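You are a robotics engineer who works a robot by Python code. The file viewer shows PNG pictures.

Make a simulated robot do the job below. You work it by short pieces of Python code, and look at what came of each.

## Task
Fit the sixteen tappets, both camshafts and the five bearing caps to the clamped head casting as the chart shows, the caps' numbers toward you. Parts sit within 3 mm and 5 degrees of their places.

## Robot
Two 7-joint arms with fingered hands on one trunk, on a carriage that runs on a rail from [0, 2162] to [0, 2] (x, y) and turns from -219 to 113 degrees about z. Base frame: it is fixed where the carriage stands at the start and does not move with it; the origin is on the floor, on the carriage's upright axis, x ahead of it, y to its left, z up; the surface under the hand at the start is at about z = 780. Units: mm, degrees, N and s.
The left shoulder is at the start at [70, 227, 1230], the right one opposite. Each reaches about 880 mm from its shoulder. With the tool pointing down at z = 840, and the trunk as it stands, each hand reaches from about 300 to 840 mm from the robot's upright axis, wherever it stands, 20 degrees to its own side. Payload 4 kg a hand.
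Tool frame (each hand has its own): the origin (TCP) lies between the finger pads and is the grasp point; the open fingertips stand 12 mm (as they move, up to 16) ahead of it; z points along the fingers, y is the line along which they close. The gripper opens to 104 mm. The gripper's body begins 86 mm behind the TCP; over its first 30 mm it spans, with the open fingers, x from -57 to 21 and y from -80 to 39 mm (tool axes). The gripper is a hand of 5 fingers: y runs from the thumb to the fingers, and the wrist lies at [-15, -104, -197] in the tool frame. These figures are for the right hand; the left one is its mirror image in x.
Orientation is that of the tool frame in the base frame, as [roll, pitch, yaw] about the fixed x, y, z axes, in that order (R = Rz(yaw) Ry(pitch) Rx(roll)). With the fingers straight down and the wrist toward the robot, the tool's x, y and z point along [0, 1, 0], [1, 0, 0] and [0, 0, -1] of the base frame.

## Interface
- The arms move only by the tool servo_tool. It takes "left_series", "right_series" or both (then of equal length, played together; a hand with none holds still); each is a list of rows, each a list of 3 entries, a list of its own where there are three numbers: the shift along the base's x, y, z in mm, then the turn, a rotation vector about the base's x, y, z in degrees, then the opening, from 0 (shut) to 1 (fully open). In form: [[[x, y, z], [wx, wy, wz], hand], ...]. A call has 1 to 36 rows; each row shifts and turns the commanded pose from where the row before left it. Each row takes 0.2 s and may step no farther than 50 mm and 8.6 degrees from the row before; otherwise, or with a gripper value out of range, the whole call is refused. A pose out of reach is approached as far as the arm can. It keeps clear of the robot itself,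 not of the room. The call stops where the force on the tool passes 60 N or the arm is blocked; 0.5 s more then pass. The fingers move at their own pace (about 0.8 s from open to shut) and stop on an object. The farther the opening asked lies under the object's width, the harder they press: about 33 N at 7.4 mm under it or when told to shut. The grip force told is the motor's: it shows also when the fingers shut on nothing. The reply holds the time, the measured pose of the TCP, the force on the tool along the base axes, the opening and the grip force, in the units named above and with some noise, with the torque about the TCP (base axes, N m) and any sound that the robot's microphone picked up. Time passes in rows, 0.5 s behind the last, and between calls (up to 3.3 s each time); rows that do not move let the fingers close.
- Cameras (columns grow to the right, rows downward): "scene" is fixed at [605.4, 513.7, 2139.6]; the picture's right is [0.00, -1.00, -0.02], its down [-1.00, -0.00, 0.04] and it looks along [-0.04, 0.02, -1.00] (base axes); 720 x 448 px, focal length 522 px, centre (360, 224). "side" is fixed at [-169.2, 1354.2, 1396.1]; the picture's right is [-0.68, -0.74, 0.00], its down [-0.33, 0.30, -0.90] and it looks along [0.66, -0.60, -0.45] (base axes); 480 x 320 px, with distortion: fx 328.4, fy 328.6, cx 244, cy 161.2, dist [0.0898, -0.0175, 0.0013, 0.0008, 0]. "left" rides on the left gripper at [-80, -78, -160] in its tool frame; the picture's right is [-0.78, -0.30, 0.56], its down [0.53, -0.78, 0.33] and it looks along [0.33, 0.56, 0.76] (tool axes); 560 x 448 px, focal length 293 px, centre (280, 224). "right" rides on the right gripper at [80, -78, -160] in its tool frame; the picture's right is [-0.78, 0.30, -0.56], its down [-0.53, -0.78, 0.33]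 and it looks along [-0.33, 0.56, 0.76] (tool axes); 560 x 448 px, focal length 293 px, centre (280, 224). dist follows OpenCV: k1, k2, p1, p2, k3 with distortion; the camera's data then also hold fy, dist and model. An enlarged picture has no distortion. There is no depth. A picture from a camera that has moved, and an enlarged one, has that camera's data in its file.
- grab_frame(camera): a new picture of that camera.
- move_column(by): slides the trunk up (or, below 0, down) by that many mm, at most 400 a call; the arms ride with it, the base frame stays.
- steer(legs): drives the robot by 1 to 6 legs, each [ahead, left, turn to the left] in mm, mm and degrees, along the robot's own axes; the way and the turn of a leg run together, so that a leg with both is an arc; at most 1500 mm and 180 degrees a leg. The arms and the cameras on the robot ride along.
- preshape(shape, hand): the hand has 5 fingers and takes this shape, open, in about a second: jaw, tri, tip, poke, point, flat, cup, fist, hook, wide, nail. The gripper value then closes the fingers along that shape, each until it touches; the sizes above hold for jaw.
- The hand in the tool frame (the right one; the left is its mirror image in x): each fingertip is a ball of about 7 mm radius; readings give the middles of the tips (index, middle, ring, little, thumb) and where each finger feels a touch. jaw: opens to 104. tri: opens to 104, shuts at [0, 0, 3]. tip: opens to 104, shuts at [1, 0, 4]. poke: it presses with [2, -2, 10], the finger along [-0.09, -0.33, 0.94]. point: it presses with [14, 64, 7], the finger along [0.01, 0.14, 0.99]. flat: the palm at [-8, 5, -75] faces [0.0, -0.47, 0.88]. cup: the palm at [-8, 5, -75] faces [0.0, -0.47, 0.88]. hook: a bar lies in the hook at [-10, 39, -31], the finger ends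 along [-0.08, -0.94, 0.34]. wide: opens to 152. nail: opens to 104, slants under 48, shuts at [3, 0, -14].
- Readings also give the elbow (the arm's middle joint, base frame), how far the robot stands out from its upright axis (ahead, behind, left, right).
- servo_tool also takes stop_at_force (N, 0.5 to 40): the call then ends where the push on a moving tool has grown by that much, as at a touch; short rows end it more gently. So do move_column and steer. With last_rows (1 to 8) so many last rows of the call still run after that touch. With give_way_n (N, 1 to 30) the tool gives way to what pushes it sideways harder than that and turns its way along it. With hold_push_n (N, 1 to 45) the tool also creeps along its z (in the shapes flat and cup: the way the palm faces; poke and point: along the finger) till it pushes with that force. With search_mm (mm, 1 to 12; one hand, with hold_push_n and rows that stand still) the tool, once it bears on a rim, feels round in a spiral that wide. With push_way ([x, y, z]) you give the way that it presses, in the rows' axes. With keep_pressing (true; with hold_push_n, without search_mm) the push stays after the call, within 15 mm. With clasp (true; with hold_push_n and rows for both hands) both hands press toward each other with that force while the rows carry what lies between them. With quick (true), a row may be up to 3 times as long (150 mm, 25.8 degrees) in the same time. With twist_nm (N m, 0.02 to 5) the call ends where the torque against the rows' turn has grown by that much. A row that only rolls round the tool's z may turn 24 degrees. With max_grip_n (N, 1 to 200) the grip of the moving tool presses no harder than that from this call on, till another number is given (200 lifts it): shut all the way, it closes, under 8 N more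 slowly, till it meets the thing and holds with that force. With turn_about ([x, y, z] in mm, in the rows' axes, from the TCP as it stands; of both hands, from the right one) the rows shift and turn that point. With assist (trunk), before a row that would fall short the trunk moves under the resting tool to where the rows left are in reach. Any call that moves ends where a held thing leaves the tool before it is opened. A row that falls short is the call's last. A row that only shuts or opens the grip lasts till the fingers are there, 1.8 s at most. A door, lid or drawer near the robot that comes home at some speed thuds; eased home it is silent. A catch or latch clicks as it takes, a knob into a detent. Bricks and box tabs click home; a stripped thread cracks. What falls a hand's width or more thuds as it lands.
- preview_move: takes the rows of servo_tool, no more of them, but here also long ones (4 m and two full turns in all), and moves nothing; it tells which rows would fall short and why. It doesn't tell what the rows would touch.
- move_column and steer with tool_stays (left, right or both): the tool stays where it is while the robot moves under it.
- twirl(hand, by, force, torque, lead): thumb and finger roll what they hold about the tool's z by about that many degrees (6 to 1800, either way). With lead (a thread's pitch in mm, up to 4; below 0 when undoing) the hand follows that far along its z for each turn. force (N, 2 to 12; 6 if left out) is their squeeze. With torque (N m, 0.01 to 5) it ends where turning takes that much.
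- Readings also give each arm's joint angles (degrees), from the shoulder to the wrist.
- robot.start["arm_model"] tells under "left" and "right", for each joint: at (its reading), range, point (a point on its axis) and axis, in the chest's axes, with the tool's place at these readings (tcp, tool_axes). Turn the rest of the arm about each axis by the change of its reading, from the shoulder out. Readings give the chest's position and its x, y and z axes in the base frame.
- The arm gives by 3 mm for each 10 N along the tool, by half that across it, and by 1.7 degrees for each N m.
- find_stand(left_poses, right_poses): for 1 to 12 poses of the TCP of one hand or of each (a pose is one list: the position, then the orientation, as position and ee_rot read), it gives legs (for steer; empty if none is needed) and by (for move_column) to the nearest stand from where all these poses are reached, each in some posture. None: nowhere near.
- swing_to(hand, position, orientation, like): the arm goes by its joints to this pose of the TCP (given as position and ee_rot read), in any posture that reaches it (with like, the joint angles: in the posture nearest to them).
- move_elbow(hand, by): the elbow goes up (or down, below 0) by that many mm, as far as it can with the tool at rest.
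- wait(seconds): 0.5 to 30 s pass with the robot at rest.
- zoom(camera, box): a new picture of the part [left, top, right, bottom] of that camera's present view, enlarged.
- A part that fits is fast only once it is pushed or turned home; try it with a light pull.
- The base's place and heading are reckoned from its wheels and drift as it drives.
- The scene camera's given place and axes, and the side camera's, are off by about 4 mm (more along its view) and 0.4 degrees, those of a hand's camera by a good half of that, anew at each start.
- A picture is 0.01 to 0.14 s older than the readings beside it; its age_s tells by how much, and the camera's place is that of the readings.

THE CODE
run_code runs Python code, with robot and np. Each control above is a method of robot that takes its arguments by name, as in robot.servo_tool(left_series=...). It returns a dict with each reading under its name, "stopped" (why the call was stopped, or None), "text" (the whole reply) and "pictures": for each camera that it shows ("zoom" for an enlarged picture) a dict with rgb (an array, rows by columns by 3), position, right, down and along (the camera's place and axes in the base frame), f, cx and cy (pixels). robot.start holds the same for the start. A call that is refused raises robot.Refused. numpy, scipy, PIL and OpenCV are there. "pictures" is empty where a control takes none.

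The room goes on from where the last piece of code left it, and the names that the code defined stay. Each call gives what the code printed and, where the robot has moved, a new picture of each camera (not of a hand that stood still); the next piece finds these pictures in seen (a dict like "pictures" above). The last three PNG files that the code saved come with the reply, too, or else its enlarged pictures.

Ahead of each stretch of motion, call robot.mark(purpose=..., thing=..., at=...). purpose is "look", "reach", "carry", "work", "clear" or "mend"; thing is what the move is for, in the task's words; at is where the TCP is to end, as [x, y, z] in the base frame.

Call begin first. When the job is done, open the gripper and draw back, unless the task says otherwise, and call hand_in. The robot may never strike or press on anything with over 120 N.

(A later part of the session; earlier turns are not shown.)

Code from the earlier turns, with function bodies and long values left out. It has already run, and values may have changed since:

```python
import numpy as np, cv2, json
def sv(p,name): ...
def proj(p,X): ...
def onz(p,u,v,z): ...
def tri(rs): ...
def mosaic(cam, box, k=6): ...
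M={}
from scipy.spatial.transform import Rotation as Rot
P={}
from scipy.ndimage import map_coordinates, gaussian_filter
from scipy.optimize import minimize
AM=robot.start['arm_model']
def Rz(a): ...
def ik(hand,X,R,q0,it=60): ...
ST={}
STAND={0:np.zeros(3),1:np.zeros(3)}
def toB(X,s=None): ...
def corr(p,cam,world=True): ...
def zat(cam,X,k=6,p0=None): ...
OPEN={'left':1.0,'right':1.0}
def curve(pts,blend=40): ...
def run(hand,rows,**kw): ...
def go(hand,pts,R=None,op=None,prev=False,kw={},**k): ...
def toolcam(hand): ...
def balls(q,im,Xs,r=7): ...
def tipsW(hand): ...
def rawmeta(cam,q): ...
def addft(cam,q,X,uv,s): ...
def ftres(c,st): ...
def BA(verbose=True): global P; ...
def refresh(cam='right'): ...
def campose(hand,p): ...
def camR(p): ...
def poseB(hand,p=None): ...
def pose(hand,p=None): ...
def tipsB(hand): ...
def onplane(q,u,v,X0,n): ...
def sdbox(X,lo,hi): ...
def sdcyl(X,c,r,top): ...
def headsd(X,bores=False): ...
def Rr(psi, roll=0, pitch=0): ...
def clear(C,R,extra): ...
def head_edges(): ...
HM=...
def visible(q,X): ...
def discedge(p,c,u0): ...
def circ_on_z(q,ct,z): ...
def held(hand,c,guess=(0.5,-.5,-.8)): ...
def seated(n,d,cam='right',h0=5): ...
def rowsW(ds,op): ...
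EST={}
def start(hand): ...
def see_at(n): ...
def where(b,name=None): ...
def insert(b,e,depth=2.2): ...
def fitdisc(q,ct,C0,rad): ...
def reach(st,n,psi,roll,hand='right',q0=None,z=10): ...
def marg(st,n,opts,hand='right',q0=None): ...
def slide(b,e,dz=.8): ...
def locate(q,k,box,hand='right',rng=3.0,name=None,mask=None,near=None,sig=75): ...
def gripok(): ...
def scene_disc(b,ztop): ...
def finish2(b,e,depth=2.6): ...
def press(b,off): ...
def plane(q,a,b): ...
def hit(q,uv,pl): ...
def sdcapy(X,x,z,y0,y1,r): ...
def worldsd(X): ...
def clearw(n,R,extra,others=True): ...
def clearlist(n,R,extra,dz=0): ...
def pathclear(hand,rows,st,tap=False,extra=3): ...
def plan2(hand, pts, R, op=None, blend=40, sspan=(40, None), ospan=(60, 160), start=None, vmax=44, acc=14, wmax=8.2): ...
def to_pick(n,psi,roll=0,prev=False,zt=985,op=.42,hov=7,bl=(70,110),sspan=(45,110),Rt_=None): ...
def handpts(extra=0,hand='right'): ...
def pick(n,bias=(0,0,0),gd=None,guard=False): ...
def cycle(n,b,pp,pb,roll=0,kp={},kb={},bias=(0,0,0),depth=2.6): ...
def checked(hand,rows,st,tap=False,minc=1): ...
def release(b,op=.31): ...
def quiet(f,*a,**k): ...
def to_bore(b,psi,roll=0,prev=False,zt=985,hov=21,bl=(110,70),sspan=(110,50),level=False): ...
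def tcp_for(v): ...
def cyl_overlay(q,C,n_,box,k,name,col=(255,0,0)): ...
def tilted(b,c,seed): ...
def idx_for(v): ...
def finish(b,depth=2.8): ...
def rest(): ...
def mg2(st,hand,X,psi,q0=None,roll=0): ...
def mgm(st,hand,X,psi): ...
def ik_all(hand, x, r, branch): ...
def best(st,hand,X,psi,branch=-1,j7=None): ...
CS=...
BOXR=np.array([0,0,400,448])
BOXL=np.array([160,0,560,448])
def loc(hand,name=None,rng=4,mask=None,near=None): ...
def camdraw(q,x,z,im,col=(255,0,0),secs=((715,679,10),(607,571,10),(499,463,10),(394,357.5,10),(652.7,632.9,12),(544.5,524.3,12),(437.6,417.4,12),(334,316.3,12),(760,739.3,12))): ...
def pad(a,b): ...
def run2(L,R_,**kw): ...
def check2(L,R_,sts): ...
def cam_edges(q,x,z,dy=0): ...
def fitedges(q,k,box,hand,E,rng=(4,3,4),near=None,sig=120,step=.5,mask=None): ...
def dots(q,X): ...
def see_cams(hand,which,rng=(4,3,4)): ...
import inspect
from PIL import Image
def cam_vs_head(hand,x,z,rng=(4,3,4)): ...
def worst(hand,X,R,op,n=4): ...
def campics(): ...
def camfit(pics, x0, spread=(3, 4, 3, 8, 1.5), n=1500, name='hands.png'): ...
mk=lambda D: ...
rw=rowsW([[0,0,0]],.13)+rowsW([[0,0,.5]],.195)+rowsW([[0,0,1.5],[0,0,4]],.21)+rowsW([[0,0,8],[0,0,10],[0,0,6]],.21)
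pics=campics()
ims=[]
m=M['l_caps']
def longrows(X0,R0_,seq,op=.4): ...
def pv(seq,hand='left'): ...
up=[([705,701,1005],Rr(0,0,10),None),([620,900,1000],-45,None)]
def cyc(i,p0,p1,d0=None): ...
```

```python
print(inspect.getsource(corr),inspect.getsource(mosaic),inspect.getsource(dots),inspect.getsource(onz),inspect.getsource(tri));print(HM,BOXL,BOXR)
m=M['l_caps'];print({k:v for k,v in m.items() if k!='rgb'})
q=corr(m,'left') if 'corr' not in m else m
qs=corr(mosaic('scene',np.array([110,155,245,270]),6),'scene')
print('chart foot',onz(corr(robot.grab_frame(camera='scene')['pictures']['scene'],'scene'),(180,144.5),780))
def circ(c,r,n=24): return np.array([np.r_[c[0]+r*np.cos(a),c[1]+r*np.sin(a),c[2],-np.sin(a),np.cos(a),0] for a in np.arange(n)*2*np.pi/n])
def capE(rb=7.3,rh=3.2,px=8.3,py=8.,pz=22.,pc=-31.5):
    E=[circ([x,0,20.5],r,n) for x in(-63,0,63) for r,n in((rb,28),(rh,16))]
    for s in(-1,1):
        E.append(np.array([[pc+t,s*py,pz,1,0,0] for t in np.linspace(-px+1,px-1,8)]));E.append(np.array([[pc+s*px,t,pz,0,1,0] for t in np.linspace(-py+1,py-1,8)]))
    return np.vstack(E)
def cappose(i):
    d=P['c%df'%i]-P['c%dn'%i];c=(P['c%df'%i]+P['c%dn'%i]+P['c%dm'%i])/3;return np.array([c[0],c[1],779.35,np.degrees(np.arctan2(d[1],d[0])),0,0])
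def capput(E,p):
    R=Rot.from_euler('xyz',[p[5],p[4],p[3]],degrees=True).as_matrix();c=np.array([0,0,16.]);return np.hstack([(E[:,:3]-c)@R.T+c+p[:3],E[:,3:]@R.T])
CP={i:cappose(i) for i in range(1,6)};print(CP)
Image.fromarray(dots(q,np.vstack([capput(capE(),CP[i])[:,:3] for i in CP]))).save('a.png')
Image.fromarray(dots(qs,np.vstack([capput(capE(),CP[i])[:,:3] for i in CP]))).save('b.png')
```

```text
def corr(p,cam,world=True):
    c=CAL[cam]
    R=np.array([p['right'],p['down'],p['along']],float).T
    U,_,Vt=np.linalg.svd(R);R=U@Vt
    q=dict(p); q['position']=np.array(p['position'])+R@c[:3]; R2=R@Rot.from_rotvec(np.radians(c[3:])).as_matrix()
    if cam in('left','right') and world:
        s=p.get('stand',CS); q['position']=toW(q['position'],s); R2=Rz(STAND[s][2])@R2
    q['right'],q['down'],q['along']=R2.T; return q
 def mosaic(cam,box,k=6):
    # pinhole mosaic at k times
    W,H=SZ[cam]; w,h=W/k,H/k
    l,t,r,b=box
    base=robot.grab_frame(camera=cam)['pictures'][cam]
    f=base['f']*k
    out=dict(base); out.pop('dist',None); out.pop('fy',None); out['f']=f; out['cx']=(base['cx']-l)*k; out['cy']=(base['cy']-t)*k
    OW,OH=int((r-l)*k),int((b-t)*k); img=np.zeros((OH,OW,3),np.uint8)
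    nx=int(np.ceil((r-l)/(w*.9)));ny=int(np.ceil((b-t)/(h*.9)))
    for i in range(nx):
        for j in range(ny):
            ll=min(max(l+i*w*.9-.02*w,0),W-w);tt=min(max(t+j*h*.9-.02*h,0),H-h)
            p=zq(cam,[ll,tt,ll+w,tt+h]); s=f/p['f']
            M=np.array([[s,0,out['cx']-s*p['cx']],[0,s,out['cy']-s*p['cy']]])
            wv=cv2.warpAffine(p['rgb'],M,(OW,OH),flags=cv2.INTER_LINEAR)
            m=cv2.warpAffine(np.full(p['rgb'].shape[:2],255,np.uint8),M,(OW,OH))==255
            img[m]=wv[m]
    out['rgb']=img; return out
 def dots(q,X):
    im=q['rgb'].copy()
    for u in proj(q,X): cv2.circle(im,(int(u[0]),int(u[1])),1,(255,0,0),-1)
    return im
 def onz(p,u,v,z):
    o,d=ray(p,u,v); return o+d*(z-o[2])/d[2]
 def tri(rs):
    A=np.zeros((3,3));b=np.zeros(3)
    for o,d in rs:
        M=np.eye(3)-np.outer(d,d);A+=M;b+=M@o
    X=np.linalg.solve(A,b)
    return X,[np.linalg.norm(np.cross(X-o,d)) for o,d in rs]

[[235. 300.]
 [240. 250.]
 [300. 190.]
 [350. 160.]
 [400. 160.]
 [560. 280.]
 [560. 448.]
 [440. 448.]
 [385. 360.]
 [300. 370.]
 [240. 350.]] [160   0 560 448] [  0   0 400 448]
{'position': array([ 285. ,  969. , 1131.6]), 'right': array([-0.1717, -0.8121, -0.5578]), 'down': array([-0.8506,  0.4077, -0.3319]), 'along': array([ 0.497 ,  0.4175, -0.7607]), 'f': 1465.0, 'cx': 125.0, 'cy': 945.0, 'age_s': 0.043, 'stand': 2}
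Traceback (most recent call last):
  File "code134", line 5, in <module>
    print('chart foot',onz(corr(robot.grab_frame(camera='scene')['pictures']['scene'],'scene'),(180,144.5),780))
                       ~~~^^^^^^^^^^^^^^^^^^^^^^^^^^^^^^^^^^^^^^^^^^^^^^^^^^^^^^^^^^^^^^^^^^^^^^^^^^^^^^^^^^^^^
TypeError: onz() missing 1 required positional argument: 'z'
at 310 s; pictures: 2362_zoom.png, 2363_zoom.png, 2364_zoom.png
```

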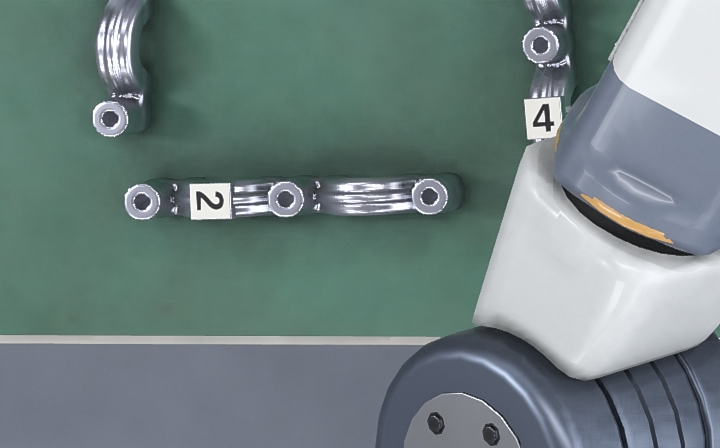

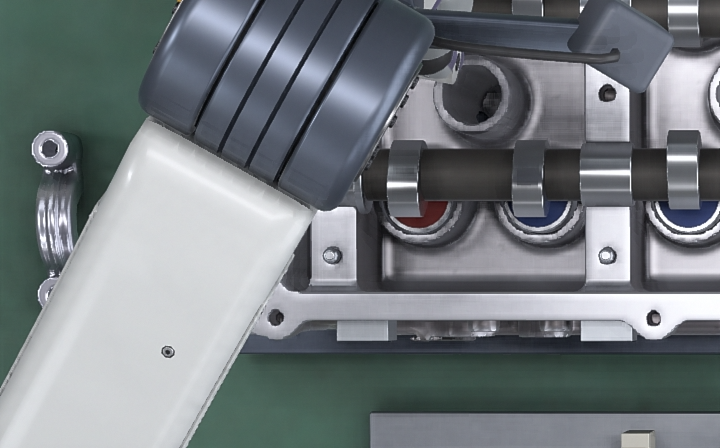

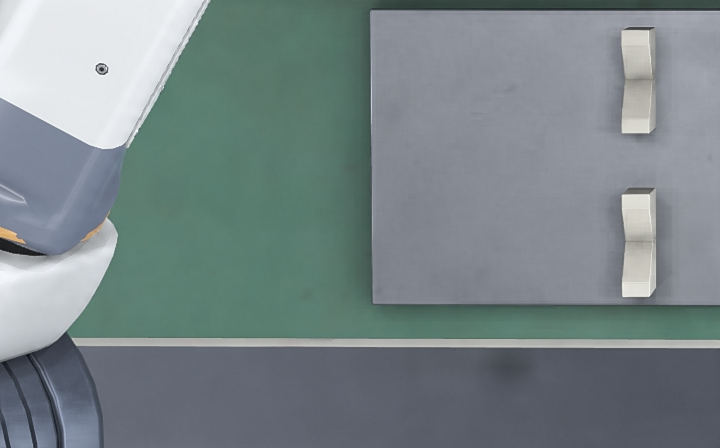

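```python
print('chart foot',onz(corr(robot.grab_frame(camera='scene')['pictures']['scene'],'scene'),180,144.5,780))
def circ(c,r,n=24): return np.array([np.r_[c[0]+r*np.cos(a),c[1]+r*np.sin(a),c[2],-np.sin(a),np.cos(a),0] for a in np.arange(n)*2*np.pi/n])
def capE(rb=7.3,rh=3.2,px=8.3,py=8.,pz=22.,pc=-31.5,zb=20.5):
    E=[circ([x,0,zb],r,n) for x in(-63,0,63) for r,n in((rb,28),(rh,16))]
    for s in(-1,1):
        E.append(np.array([[pc+t,s*py,pz,1,0,0] for t in np.linspace(-px+1,px-1,8)]));E.append(np.array([[pc+s*px,t,pz,0,1,0] for t in np.linspace(-py+1,py-1,8)]))
    return np.vstack(E)
def cappose(i):
    d=P['c%df'%i]-P['c%dn'%i];c=(P['c%df'%i]+P['c%dn'%i]+P['c%dm'%i])/3;return np.array([c[0],c[1],779.35,np.degrees(np.arctan2(d[1],d[0])),0,0])
def capput(E,p):
    R=Rot.from_euler('xyz',[p[5],p[4],p[3]],degrees=True).as_matrix();c=np.array([0,0,16.]);return np.hstack([(E[:,:3]-c)@R.T+c+p[:3],E[:,3:]@R.T])
CP={i:cappose(i) for i in range(1,6)};print({i:CP[i].round(1) for i in CP})
def grads(q,s=1.2):
    g=gaussian_filter(np.log(cv2.cvtColor(q['rgb'],cv2.COLOR_RGB2GRAY).astype(np.float32)+25),s);gy,gx=np.gradient(g);return gx,gy
def escore(q,G,E,t0=.1):
    U=proj(q,E[:,:3]);t=proj(q,E[:,:3]+.1*E[:,3:])-U;t/=np.linalg.norm(t,axis=1)[:,None];U=U-.5
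    a=-map_coordinates(G[0],[U[:,1],U[:,0]],order=1)*t[:,1]+map_coordinates(G[1],[U[:,1],U[:,0]],order=1)*t[:,0];return np.tanh(np.abs(a)/t0)
Gq,Gs=grads(q),grads(qs)
def f(x):
    E=capE(*x[:6]);El=np.vstack([capput(E,CP[i]+np.r_[x[6:9],0,0,0]) for i in(1,2,4,5)]);Es=np.vstack([capput(E,CP[i]+np.r_[x[9:11],0,0,0,0]) for i in(1,2,3)])
    return -escore(q,Gq,El,.2).mean()-escore(qs,Gs,Es,.2).mean()
bst=None
for pz in(21,22,23,24):
    x0=np.r_[7.3,3.2,8.5,8,pz,-31.5,np.zeros(5)];s=minimize(f,x0,method='Nelder-Mead',options=dict(initial_simplex=np.vstack([x0,x0+.4*np.eye(11)]),maxfev=1500));print(s.x.round(2),s.fun)
    if bst is None or s.fun<bst.fun:bst=s
CE=capE(*bst.x[:6])
Image.fromarray(dots(q,np.vstack([capput(CE,CP[i]+np.r_[bst.x[6:9],0,0,0])[:,:3] for i in CP]))).save('a.png')
```

```text
chart foot [ 753.95213369 1016.01851395  780.        ]
{1: array([ 674.3, 1047. ,  779.4,   80.7,    0. ,    0. ]), 2: array([ 468.5, 1078.3,  779.4,  -89. ,    0. ,    0. ]), 3: array([ 566.6, 1151.7,  779.4,  177.3,    0. ,    0. ]), 4: array([535.7, 965.9, 779.4,   3.7,   0. ,   0. ]), 5: array([601.5, 894.2, 779.4,   1.7,   0. ,   0. ])}
[  7.98   3.36   9.11   8.42  21.63 -32.94  -0.19   2.84  -0.74  -0.1
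  -0.35] -1.1542912455924983
[  7.94   3.34   7.33   7.92  24.02 -33.17  -1.41   2.97   0.63  -0.08
  -0.05] -1.3629695148997265
[  7.94   3.34   8.9    7.91  24.06 -31.61  -1.38   2.97   0.6   -0.11
  -0.09] -1.399216508706579
[  7.94   3.34   8.9    7.91  24.05 -31.59  -1.39   2.96   0.61  -0.11
  -0.09] -1.3992375113068225
at 310 s; pictures: a.png
```

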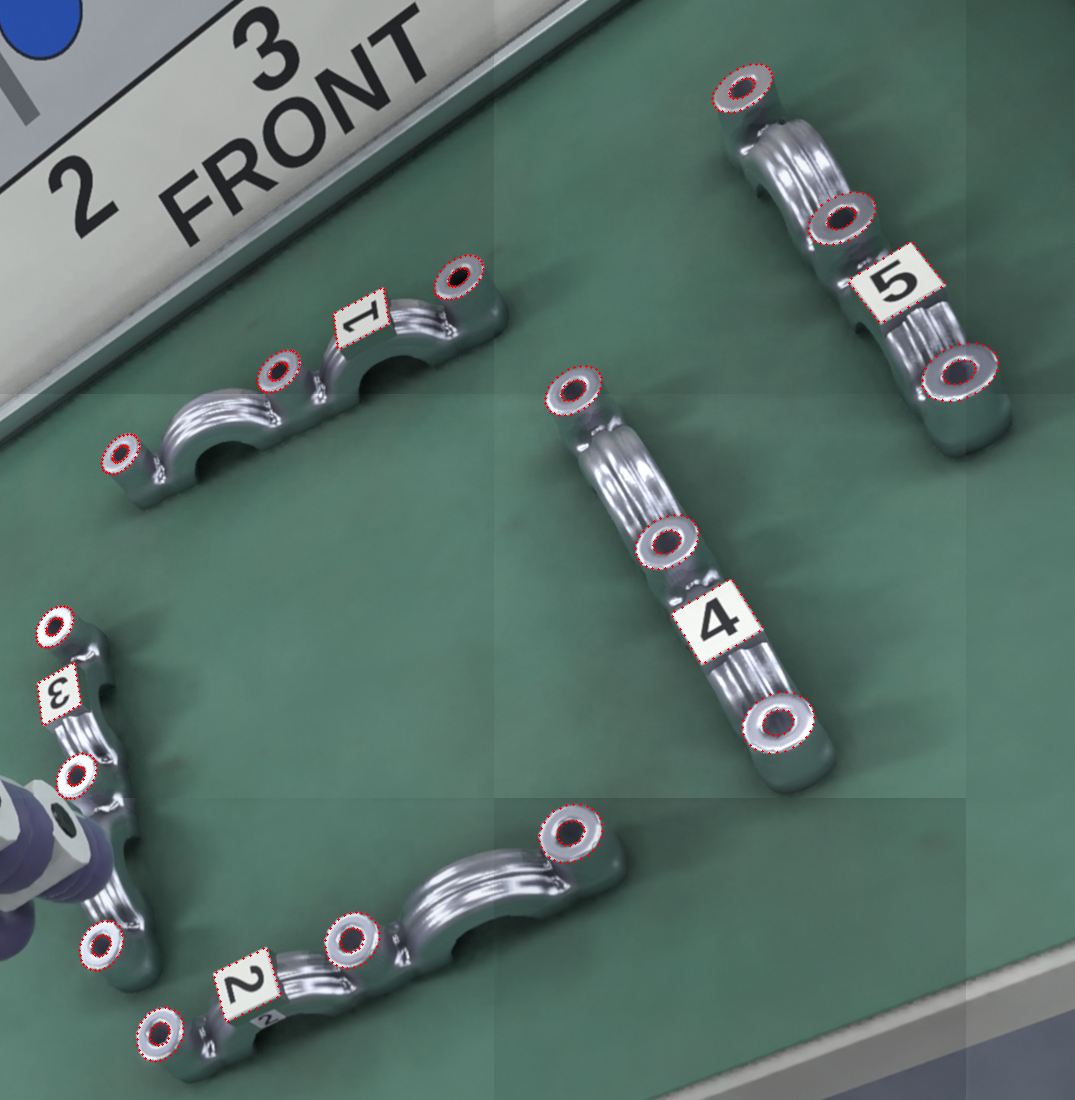

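```python
_worldsd0=worldsd if '_worldsd0' not in globals() else _worldsd0
LOOSE={1,2,3,4,5};PLACED=set()
def worldsd(X):
    D=_worldsd0(X)
    for k,x in(('black',648.2),('gold',711.2)): D[k]=np.minimum(sdcapy(X,x,928,316,770,12),np.minimum(sdcapy(X,x,928,356,716,19),sdcapy(X,x,928,790,795,27)))
    D['table']=X[:,2]-779.3
    D['chart']=np.maximum((754-X[:,0]+np.maximum(X[:,2]-800,0)*.3),np.maximum(785-X[:,1],X[:,2]-1080))
    for i in LOOSE:
        Y=(X-CP[i][:3])@Rz(CP[i][3]);D['c%d'%i]=sdbox(Y,[-71,-8,0],[71,8,24])
    for i in PLACED: D['c%d'%i]=sdbox(X-P['t%d'%i],[-71,-8,0],[71,8,24])
    return D
PSI={1:CP[1][3]-90,2:CP[2][3]+90,3:CP[3][3]-90,4:CP[4][3]-90,5:CP[5][3]-90};print(PSI)
PINC=np.array([0,-1.0,3.7]);HB={1:17.,2:15.,3:15.,4:15.,5:17.3}
def griptcp(i,p=None):
    p=CP[i] if p is None else p;return p[:3]+[0,0,HB[i]]-Rr(PSI[i])@PINC
i=4;G=griptcp(i);X=EST['left'];st={'left':(X,pose('left')[1]),'right':(EST['right'],pose('right')[1])}
L=plan2('left',[[X[0]-2,X[1]+4,1005],[620,860,1000],G+[0,0,110],G+[0,0,24]],Rr(PSI[i]),.38,blend=50,sspan=(25,30),ospan=(40,160),start=st['left'])
X=EST['right'];PARK=np.array([600,150,990.])
R_=plan2('right',[[X[0]-3,X[1]-4,1000],PARK],Rr(80),.4,blend=40,sspan=(25,5),ospan=(40,160),start=st['right'])
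print(len(L),len(R_),G);print(check2(L,R_,st))
```

```text
{1: np.float64(-9.338546783472992), 2: np.float64(1.0386374599787587), 3: np.float64(87.28590272040918), 4: np.float64(-86.33784874146096), 5: np.float64(-88.28159494243862)}
17 14 [535.7679721 964.8979463 798.05     ]
clear [0, 10, 26, 44, 38, 33, 33, 40, 50, 61, 75, 89, 101, 70, 39, 21, 15] [0, 10, 27, 42, 42, 42, 43, 48, 55, 66, 77, 89, 105, 119, 124, 124, 124]
right hand would fall short: row 6, 7, 8, 9, 10, 11, 12, 13 (row 6: joint 7 at its end (1 is at the shoulder); short by 19.0 mm and 8.0 degrees; another posture of the arm reaches the last pose; with assist the robot looks for a place from which the rows are in reach)
left fingertips at the last pose, as now bent (base frame): [[537.0, 949.0, 819.0], [544.0, 971.0, 871.0], [561.0, 975.0, 878.0], [572.0, 977.0, 885.0], [535.0, 986.0, 820.0]]
right fingertips at the last pose, as now bent (base frame): [[605.0, 169.0, 985.0], [610.0, 145.0, 1037.0], [625.0, 139.0, 1044.0], [637.0, 136.0, 1051.0], [598.0, 131.0, 985.0]]
False
at 310 s; pictures: scene, side
```

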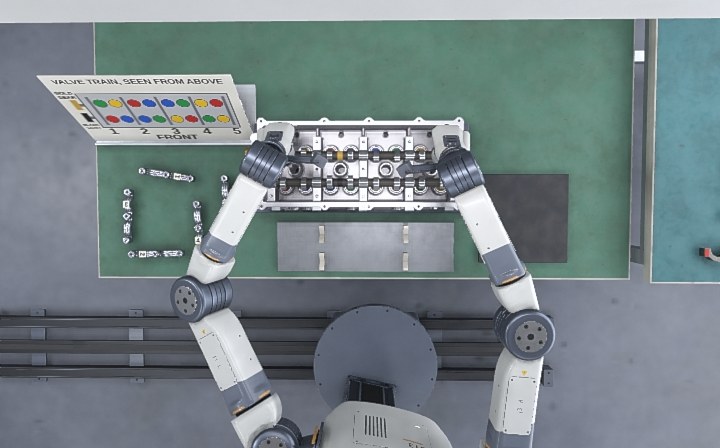

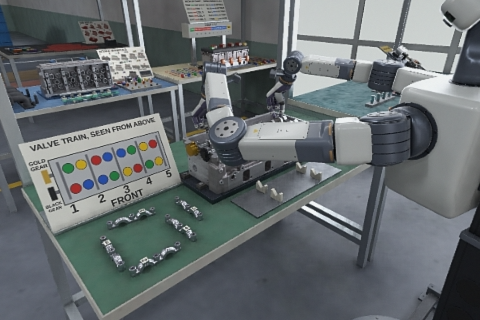

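```python
X=EST['right']
for pk,ps,pt in[((640,130,990),45,-15),((640,130,990),35,-10),((600,130,990),45,0),((600,130,990),35,0),((660,110,990),50,-20),((660,110,990),60,-25),((560,150,990),50,0)]:
    R_=plan2('right',[[X[0]-3,X[1]-4,1000],np.array(pk,float)],Rr(ps,0,pt),.4,blend=40,sspan=(25,5),ospan=(40,160),start=st['right'])
    t=robot.preview_move(right_series=R_)['text'].split('\n')[0][:110]
    R=Rr(ps,0,pt);c=np.array(pk)+R@[80,-78,-160];ax=[R@np.array(v) for v in([-.78,.3,-.56],[-.53,-.78,.33],[-.33,.56,.76])]
    uv=[(np.array([(Y-c)@ax[0],(Y-c)@ax[1]])/((Y-c)@ax[2])*293+[280,224]).round().tolist() for Y in(P['db5']+[0,0,15],P['df5'],P['db3'],P['db2'])]
    print(pk,ps,pt,t,c.round(),uv)
```

```text
(640, 130, 990) 45 -15 right hand would fall short: row 6, 7, 8, 9, 10, 11 (row 6: joint 7 at its end (1 is at the shoulder); short b [ 501.  104. 1124.] [[239.0, 125.0], [123.0, 115.0], [173.0, 22.0], [149.0, -23.0]]
(640, 130, 990) 35 -10 right hand would fall short: row 6, 7, 8, 9, 10 (row 6: joint 7 at its end (1 is at the shoulder); short by 10 [ 508.  136. 1134.] [[218.0, 97.0], [88.0, 104.0], [125.0, -31.0], [86.0, -94.0]]
(600, 130, 990) 45 0 right hand would fall short: row 6, 7, 8, 9, 10 (row 6: joint 7 at its end (1 is at the shoulder); short by 12 [ 488.  131. 1150.] [[294.0, 91.0], [186.0, 87.0], [232.0, -36.0], [208.0, -97.0]]
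(600, 130, 990) 35 0 right hand would fall short: row 6, 7, 8, 9 (row 6: joint 7 at its end (1 is at the shoulder); short by 9.0 mm [ 490.  151. 1150.] [[263.0, 71.0], [149.0, 83.0], [174.0, -72.0], [134.0, -146.0]]
(660, 110, 990) 50 -20 right hand would fall short: row 6, 7, 8, 9, 10, 11, 12 (row 6: joint 7 at its end (1 is at the shoulder); sho [ 516.   63. 1114.] [[225.0, 130.0], [107.0, 108.0], [170.0, 42.0], [152.0, 5.0]]
(660, 110, 990) 60 -25 right hand would fall short: row 6, 7, 8, 9, 10, 11, 12, 13 (row 6: joint 7 at its end (1 is at the shoulder); [ 522.   30. 1102.] [[242.0, 158.0], [139.0, 129.0], [202.0, 88.0], [191.0, 60.0]]
(560, 150, 990) 50 0 right hand would fall short: row 6, 7, 8, 9, 10 (row 6: joint 7 at its end (1 is at the shoulder); short by 9. [ 449.  142. 1150.] [[335.0, 120.0], [244.0, 114.0], [283.0, 3.0], [264.0, -51.0]]
at 310 s; pictures: scene, side
```

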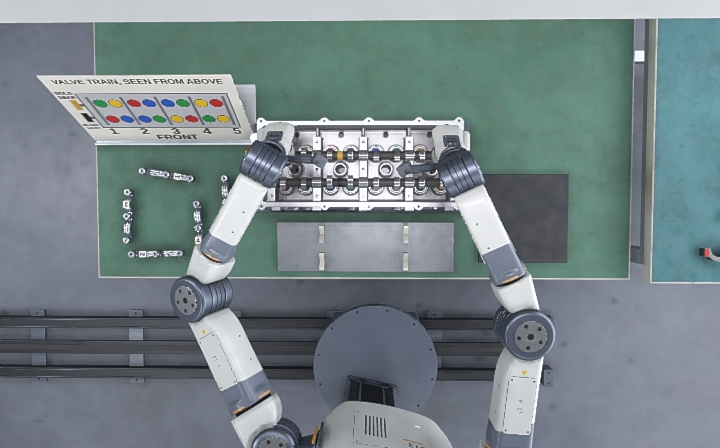

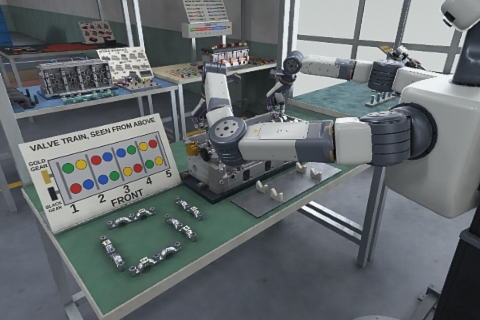

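```python
X=EST['right'];PARK=np.array([510,170,1000.])
R_=plan2('right',[[X[0]-3,X[1]-4,1002],PARK],Rr(10),.4,blend=40,sspan=(25,5),ospan=(40,160),start=st['right'],vmax=36)
def occl(q,X,hand,X0,R,op,marg=2):
    S=handpts((op*104-26)/2,hand);S=S[np.linalg.norm(S[:,:3]-[(-80 if hand=='left' else 80),-78,-160],axis=1)>S[:,3]+12];C=X0+S[:,:3]@R.T;o=q['position'];V=X-o;Ln=np.linalg.norm(V,axis=1);V=V/Ln[:,None]
    t=np.clip((C-o)@V.T,0,Ln[None,:]-3);d=np.linalg.norm(o+t[:,:,None]*V[None]-C[:,None],axis=2);return (d<S[:,3:4]+marg).any(0)
def inview(q,X,m=12):
    U=proj(q,X);H,W=q['rgb'].shape[:2];return ((X-q['position'])@q['along']>30)&(U[:,0]>m)&(U[:,0]<W-m)&(U[:,1]>m)&(U[:,1]<H-m)
def capsoff(ids,rng=(4,4,3),name='z.png'):
    # offset of the left camera's frame from the known places of loose caps
    X0,R=pose('left');bx_=np.array([160,0,560,448]);q=corr(mosaic('left',bx_,3),'left');G=grads(q,1.5)
    E=np.vstack([capput(CE,CP[i]) for i in ids]);ok=inview(q,E[:,:3],25)&~occl(q,E[:,:3],'left',X0,R,OPEN['left']);E=E[ok]
    w=np.exp(-((E[:,:2]-X0[:2])**2).sum(1)/2/90**2)+.05
    f=lambda d:-np.average(escore(q,G,E+np.r_[d,0,0,0],.1),weights=w)
    ar=lambda r:np.arange(-r,r+.01,.7);C=sorted((f(np.array([a,b,c])),a,b,c) for a in ar(rng[0]) for b in ar(rng[1]) for c in ar(rng[2]))
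    s=min((minimize(f,np.array(c[1:]),method='Nelder-Mead',options=dict(initial_simplex=np.vstack([c[1:],np.array(c[1:])+.3*np.eye(3)]),xatol=.02)) for c in C[:5]),key=lambda s:s.fun)
    EST['left']=X0-s.x;print('caps offset',s.x.round(2),'score',round(-s.fun,2),len(E),'tcp',EST['left'].round(1))
    Image.fromarray(dots(q,E[:,:3]+s.x)).resize((900,1008)).save(name);q['position']=q['position']-s.x;return q
if check2(L,R_,st):
    robot.mark(purpose='reach',thing='bearing cap 4',at=G.round().tolist())
    r=run2(L,R_);EST['right']=PARK.copy()
    q=capsoff(LOOSE);print('to grip',(G-EST['left']).round(1),Rot.from_matrix(Rr(PSI[4])@pose('left')[1].T).as_rotvec(degrees=True).round(2))
```

```text
clear [0, 10, 26, 44, 38, 33, 33, 40, 50, 61, 75, 89, 101, 70, 39, 21, 15] [0, 10, 28, 45, 46, 50, 62, 79, 99, 121, 136, 141, 141, 141, 141, 141, 141]
left t 314.2 stop None pos [534.9, 965.8, 822.4] rot [179.9, 0.1, 3.9] F [-0.4, 0.9, -1.0] w 39.4 g 0.1 q [34.4, 80.3, -42.6, 66.2, 123.0, -82.9, -97.4] elb [236.0, 1023.2, 1080.1]
right t 314.2 stop None pos [511.3, 166.3, 998.8] rot [-179.8, -0.1, 100.0] F [-0.5, -0.5, 1.1] w 41.6 g 0.0 q [94.2, 58.4, -83.3, 108.6, -102.9, 66.9, -148.8] elb [156.1, -46.3, 1145.8]
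caps offset [-0.42 -0.29  0.08] score 0.77 292 tcp [537.  966.  821.9]
to grip [ -1.2  -1.1 -23.8] [-0.03 -0.22 -0.14]
at 314 s; pictures: scene, right, left, side, z.png
```

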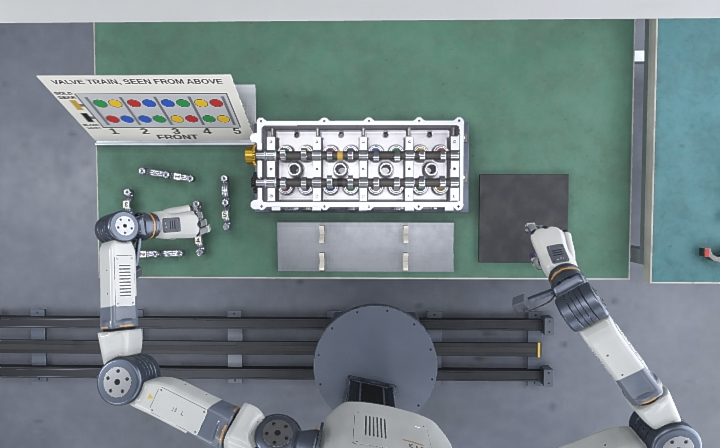

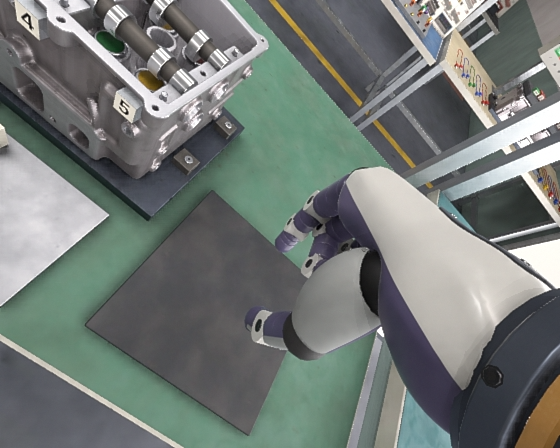

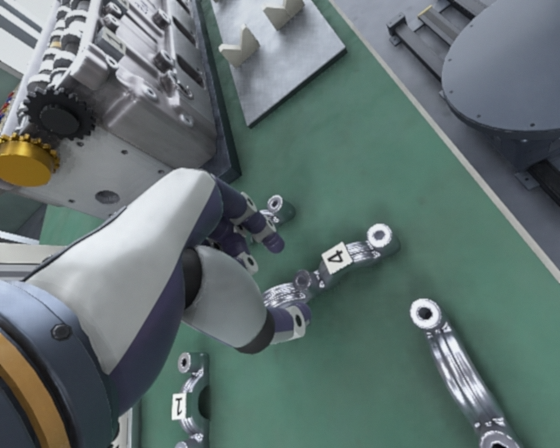

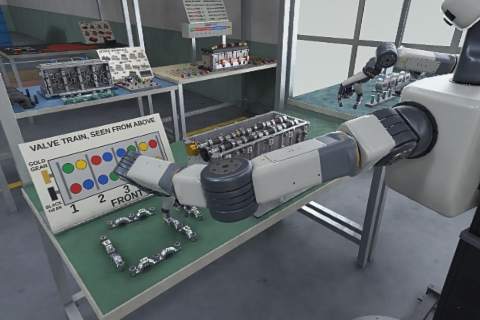

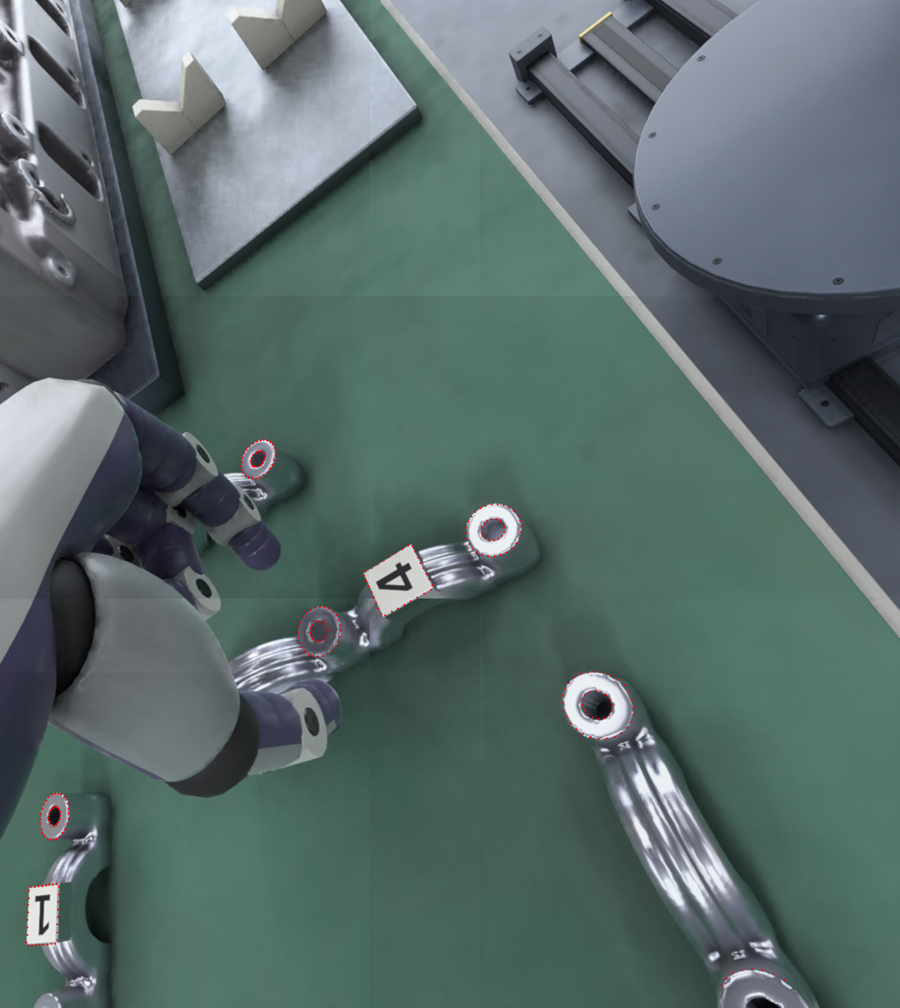

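```python
bx_=np.array([240,110,480,220]);M['sc_cams']=corr(mosaic('scene',bx_,6),'scene');sv(M['sc_cams'],'sc.png')
for x in(648.2,711.2): print(fitedges(M['sc_cams'],6,bx_,'scene',cam_edges(M['sc_cams'],x,928,0),rng=(3,3,0))[:2])
PINC=np.array([-.6,-1.0,3.6]);G=griptcp(4);d=G-EST['left']
rw=[rowsW([d*f],o)[0] for f,o in zip((.25,.35,.28,.12),(.36,.33,.3,.3))]
robot.mark(purpose='reach',thing='bearing cap 4',at=G.round().tolist())
r=run('left',rw,stop_at_force=6)
q=capsoff(LOOSE);print('to grip',(G-EST['left']).round(1),r['left_fingertips'][0],r['left_fingertips'][4])
```

```text
(array([-0.20159683, -0.93514098,  0.        ]), np.float64(0.8781951832964626))
(array([-0.35290666, -1.15694857, -0.        ]), np.float64(0.8816082485008216))
left t 315.7 stop None pos [534.8, 966.0, 797.9] rot [179.9, 0.1, 3.9] F [0.5, 0.0, -0.7] w 29.4 g 0.0 q [32.6, 78.7, -43.1, 64.5, 123.0, -81.2, -99.6] elb [238.1, 1019.6, 1067.8]
caps offset [-0.6  -0.07 -0.4 ] score 0.82 202 tcp [535.9 966.2 798. ]
to grip [ 0.5 -1.3 -0.1] [0.2, 22.3, 3.7] [-0.2, -24.7, 3.5]
at 316 s; pictures: scene, left, side, sc.png, z.png
```

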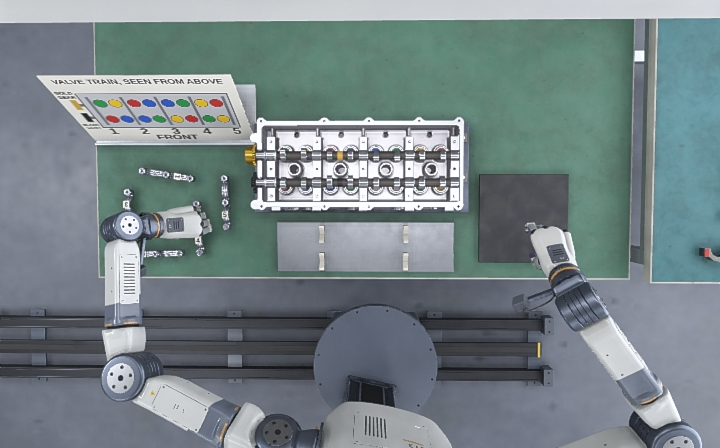

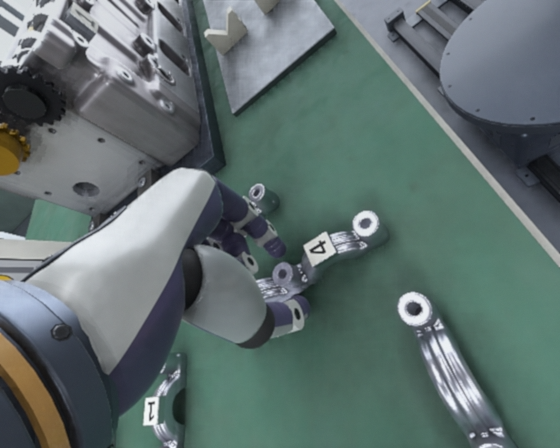

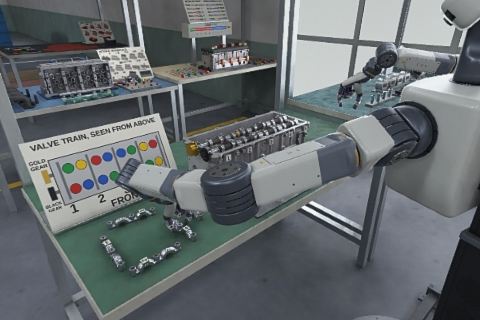

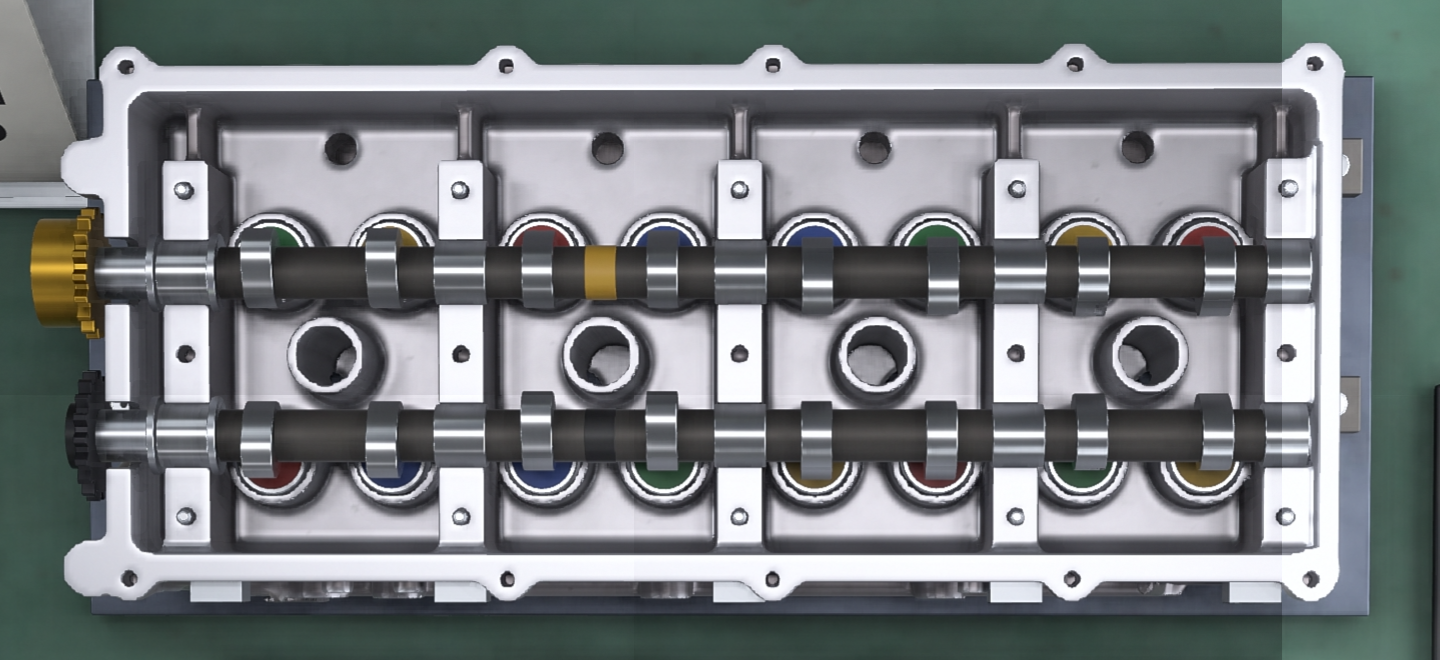

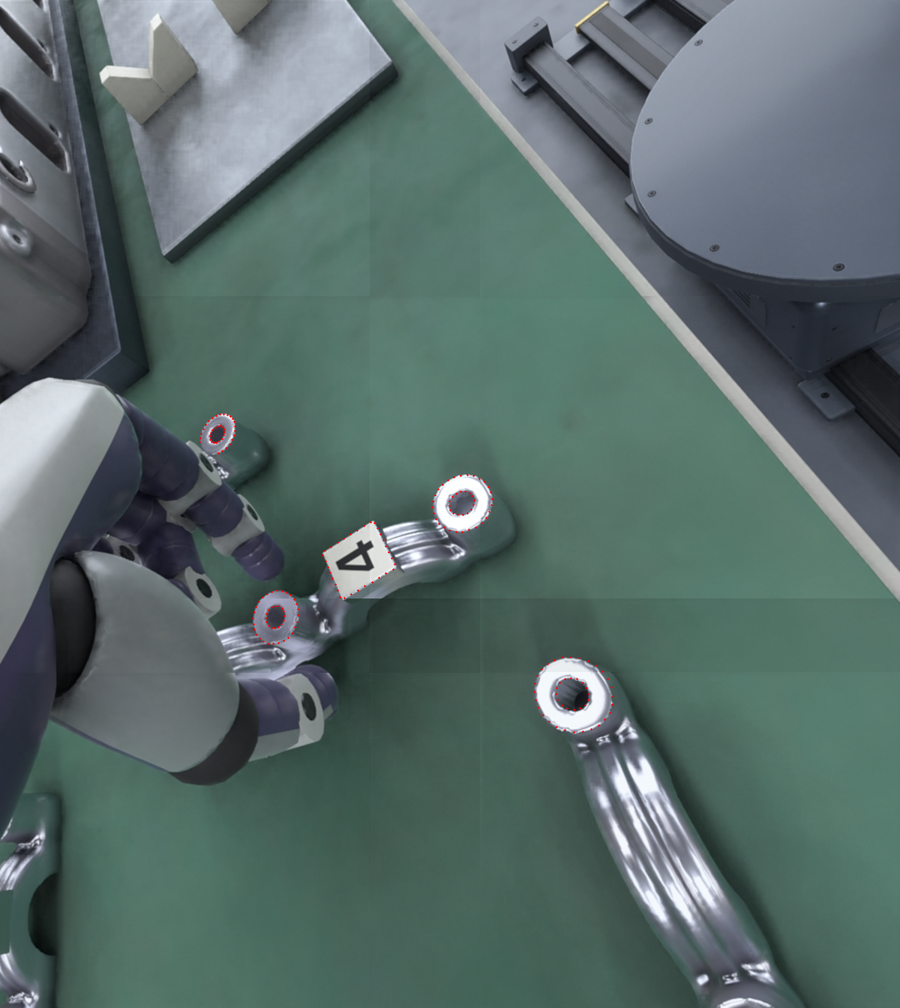

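```python
def capfit(pics,p0,spread=(2,2,2,2,3,3),n=1200,name='z.png',prior=(0,0,0,0,.002,.004),tcp=None):
    # pics: list of (q, weight); pose = x,y,z of the base, yaw, pitch, roll
    X0,R=pose('left');X0=EST['left'] if tcp is None else tcp;data=[]
    for q,w in pics:
        Y=capput(CE,p0)[:,:3];ok=inview(q,Y,20)&~occl(q,Y,'left',X0,R,.15,marg=1.5);data.append((q,grads(q,1.3),CE[ok],w))
    each=lambda p:np.array([escore(q,G,capput(E,p),.15).mean() if len(E) else 0 for q,G,E,w in data]);W=np.array([d[3]*min(len(d[2])/60,1) for d in data])
    f=lambda p:-each(p)@W+np.array(prior)@((p-p0)**2)
    rs=np.random.RandomState(1);C=sorted((f(p),tuple(p)) for p in np.array(p0)+rs.uniform(-1,1,(n,6))*spread*rs.uniform(.2,1,(n,1)))
    ss=[minimize(f,np.array(c[1]),method='Nelder-Mead',options=dict(initial_simplex=np.vstack([c[1],np.array(c[1])+.5*np.eye(6)]),xatol=.02,fatol=1e-4)) for c in C[:8]];s=min(ss,key=lambda s:s.fun)
    s=minimize(f,s.x,method='Nelder-Mead',options=dict(initial_simplex=np.vstack([s.x,s.x+.25*np.eye(6)]),xatol=.01,fatol=1e-5))
    print('cap',np.array2string(s.x,precision=2,suppress_small=True),'scores',each(s.x).round(2),[len(d[2]) for d in data])
    ims=[]
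    for q,G,E,w in data:
        im=dots(q,capput(E,s.x)[:,:3]) if len(E) else q['rgb'];U=proj(q,capput(CE,s.x)[:,:3]);H,Wd=im.shape[:2];a=np.clip(U.min(0)-70,0,[Wd-50,H-50]).astype(int);b=np.clip(U.max(0)+70,50,[Wd,H]).astype(int);im=im[a[1]:b[1],a[0]:b[0]];ims.append(cv2.resize(im,(int(im.shape[1]*640/im.shape[0]),640),interpolation=cv2.INTER_CUBIC))
    Image.fromarray(np.hstack(ims)).save(name);return s.x
def inhand(p0,name='z.png'):
    # cap pose against the tool, from the left camera alone
    global CIH
    X0,R=pose('left');q=corr(mosaic('left',np.array([230,170,420,330]),5),'left');q['position']=q['position']+EST['left']-X0
    p=capfit([(q,1)],p0,name=name);Rc=Rot.from_euler('xyz',[p[5],p[4],p[3]],degrees=True).as_matrix();CIH=(R.T@(p[:3]+[0,0,16]-EST['left']),R.T@Rc);print('in tool',CIH[0].round(2));return p
def pickup(i,d,grip=14):
    robot.mark(purpose='reach',thing='bearing cap %d'%i,at=(EST['left']+d).round().tolist())
    r=run('left',rowsW([d],.21)+rowsW([[0,0,0]],0),max_grip_n=grip);EST['left']=EST['left']+d
    ok=r['left_touch'][0] and r['left_touch'][4] and 7<r['left_grip_width']<19;print(r['left_fingertips'][0],r['left_fingertips'][4],bool(ok))
    if ok:
        robot.mark(purpose='carry',thing='bearing cap %d'%i,at=(P['t%d'%i]+[0,0,19]).round().tolist())
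        r=run('left',rowsW([[0,0,3],[0,0,7],[0,0,8],[0,0,4]],0));EST['left']=EST['left']+[0,0,22];LOOSE.discard(i)
        return inhand(CP[i]+[0,0,22,0,0,0])
p=pickup(4,np.array([.2,-1.,0]))
```

```text
left t 317.3 stop None pos [535.7, 964.0, 798.8] rot [179.9, 0.1, 3.9] F [0.2, -0.8, 1.0] w 10.7 g 13.5 q [32.5, 78.8, -43.1, 64.8, 123.1, -80.9, -99.4] elb [238.1, 1019.6, 1067.8]
  ! left_touch: [[-1.6, 5.4, 3.3], -, -, -, [-0.2, -10.0, 2.9]]
[-1.3, 9.2, 3.7] [0.2, -14.7, 3.2] True
left t 318.5 stop None pos [535.6, 964.5, 821.0] rot [179.9, 0.1, 3.9] F [0.4, -0.3, -1.0] w 10.7 g 13.5 q [33.8, 80.1, -42.0, 66.2, 122.9, -82.8, -97.5] elb [235.7, 1021.2, 1076.6]
  ! left_touch: [[-1.0, 6.4, 4.1], -, -, -, [-0.6, -10.2, 2.7]]
cap [536.12 966.15 801.41   2.22  -0.7   -0.42] scores [0.57] [115]
in tool [ 0.1  -0.9   2.62]
at 319 s; pictures: scene, left, side, z.png
```

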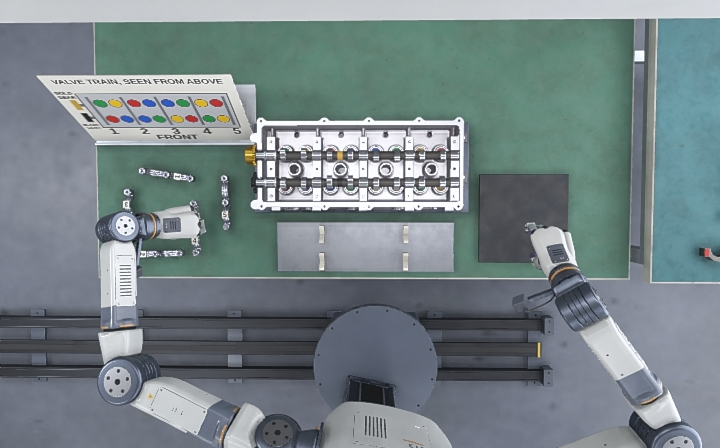

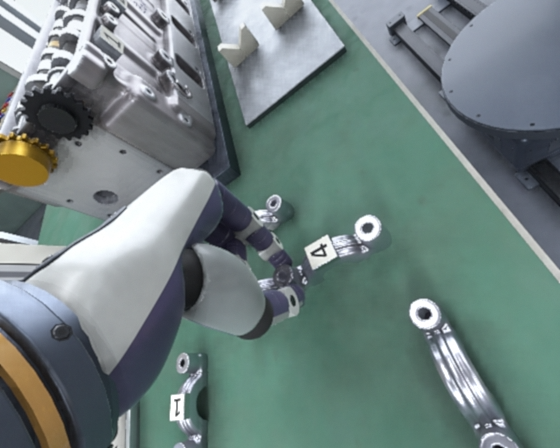

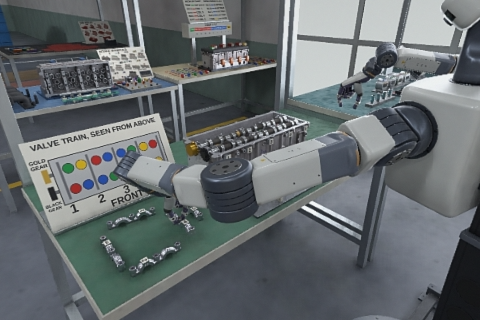

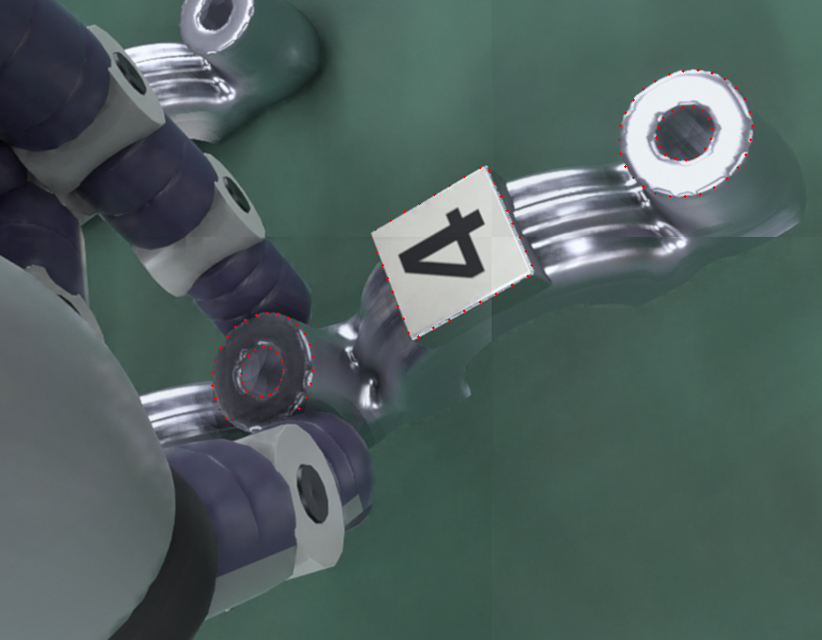

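```python
def capclear(rows,st):
    X,R=st[0].copy(),st[1].copy();A=Rz(STAND[CS][2]);out=[];S=np.array([[x,0,-8] for x in np.arange(-63,64,9.)])@CIH[1].T+CIH[0]
    for row in rows:
        c=1e9
        for k in range(4):
            X=X+A@np.array(row[0])/4;R=Rot.from_rotvec(A@np.array(row[1])/4,degrees=True).as_matrix()@R;c=min(c,min(v.min() for v in worldsd(X+S@R.T).values())-9)
        out.append(int(c))
    return out
def tower(i):
    return np.array([(P['db%d'%i][0]+P['df%d'%i][0])/2,(P['db%d'%i][1]+P['df%d'%i][1])/2,928.5])
def headpics(i,side='left'):
    X0=pose('left')[0];bx_=np.array([160,0,560,448]);q=corr(mosaic('left',bx_,3),'left');d=locate(q,3,bx_,'left',rng=4,near=X0);EST['left']=X0-d
    # the same picture, sharper round the cap
    m=mosaic('left',np.array([230,170,420,330]),5);q2=corr(m,'left')
    for k in('right','down','along'): q2[k]=q[k]
    q2['position']=q['position']-d;q['position']=q['position']-d
    s0=corr(robot.grab_frame(camera='scene')['pictures']['scene'],'scene');u,v=proj(s0,tower(i)[None]+[0,0,25])[0];bs=np.array([int(u)-25,int(v)-42,int(u)+25,int(v)+42])
    qs=corr(mosaic('scene',bs,6),'scene');qs['position']=qs['position']-np.array([-.22,-.24,0]);return q,q2,qs
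def predicted():
    X,R=EST['left'],pose('left')[1];e=Rot.from_matrix(R@CIH[1]).as_euler('xyz',degrees=True);return np.r_[X+R@CIH[0]-[0,0,16],e[2],e[1],e[0]]
def capvs(i,p0=None,**kw):
    global CIH,PICS
    PICS=q,q2,qs=headpics(i);p=capfit([(q2,1),(qs,.7)],predicted() if p0 is None else p0,**kw);T=tower(i);R=pose('left')[1]
    Rc=Rot.from_euler('xyz',[p[5],p[4],p[3]],degrees=True).as_matrix()
    if p0 is None: CIH=(R.T@(p[:3]+[0,0,16]-EST['left']),R.T@Rc)
    H=capput(np.array([[-63,0,0,1,0,0],[63,0,0,1,0,0.]]),p)[:,:3];print('tcp',EST['left'].round(1),'in tool',CIH[0].round(1),'| holes against dowels: near',(H[0]-T-[-63,0,0]).round(2),'far',(H[1]-T-[63,0,0]).round(2));return p
def carryplan(i,via,hover=13,psi_end=None,**kw):
    X,R=EST['left'],pose('left')[1];Rt=CIH[1].T;T=tower(i)+[0,0,16+hover]-Rt@CIH[0]
    rows=plan2('left',list(via)+[T+[0,0,45],T],Rt,0,start=(X,R),**kw);print(len(rows),'cap clear',capclear(rows,(X,R)));return rows,T,(X,R)
X=EST['left'];rows,T,st_=carryplan(4,[[X[0]+5,X[1]-5,930],[640,850,1012]],blend=60,sspan=(30,40),vmax=44,acc=12)
```

```text
20 cap clear [22, 32, 51, 78, 111, 103, 77, 52, 36, 36, 43, 42, 41, 41, 40, 39, 35, 19, 1, -6]
at 319 s; pictures: none, as the robot has not moved
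```

```python
if checked('left',rows,st_):
    robot.mark(purpose='carry',thing='bearing cap 4',at=(T-[0,0,13]).round().tolist())
    r=run('left',rows);EST['left']=T.copy();p=capvs(4)
```

```text
rows 20 clear [31, 42, 64, 90, 113, 94, 73, 55, 45, 44, 51, 51, 51, 51, 51, 51, 49, 35, 21, 15]
left t 323.0 stop None pos [680.1, 424.4, 962.7] rot [-179.7, 1.0, 1.9] F [-0.2, -0.3, -1.0] w 9.7 g 13.8 q [78.0, 16.1, -54.1, 53.3, 87.0, -82.3, -44.8] elb [448.2, 714.9, 1073.5]
  ! left_touch: [[-3.3, 7.4, 4.1], -, -, -, [-0.6, -8.7, 3.2]]
head offset [-0.13 -1.28  0.2 ] (plain [-0.06 -1.24  0.17] ) rot [ 0.02 -0.04 -0.06] score 0.611 n 786
cap [679.8  425.01 941.96  -6.53  -1.29   0.7 ] scores [0.37 0.62] [114, 76]
tcp [680.2 425.1 961.1] in tool [-0.3  0.1  3.2] | holes against dowels: near [ 0.92  5.05 12.05] far [ 0.07 -9.27 14.88]
at 323 s; pictures: scene, left, side, z.png
```

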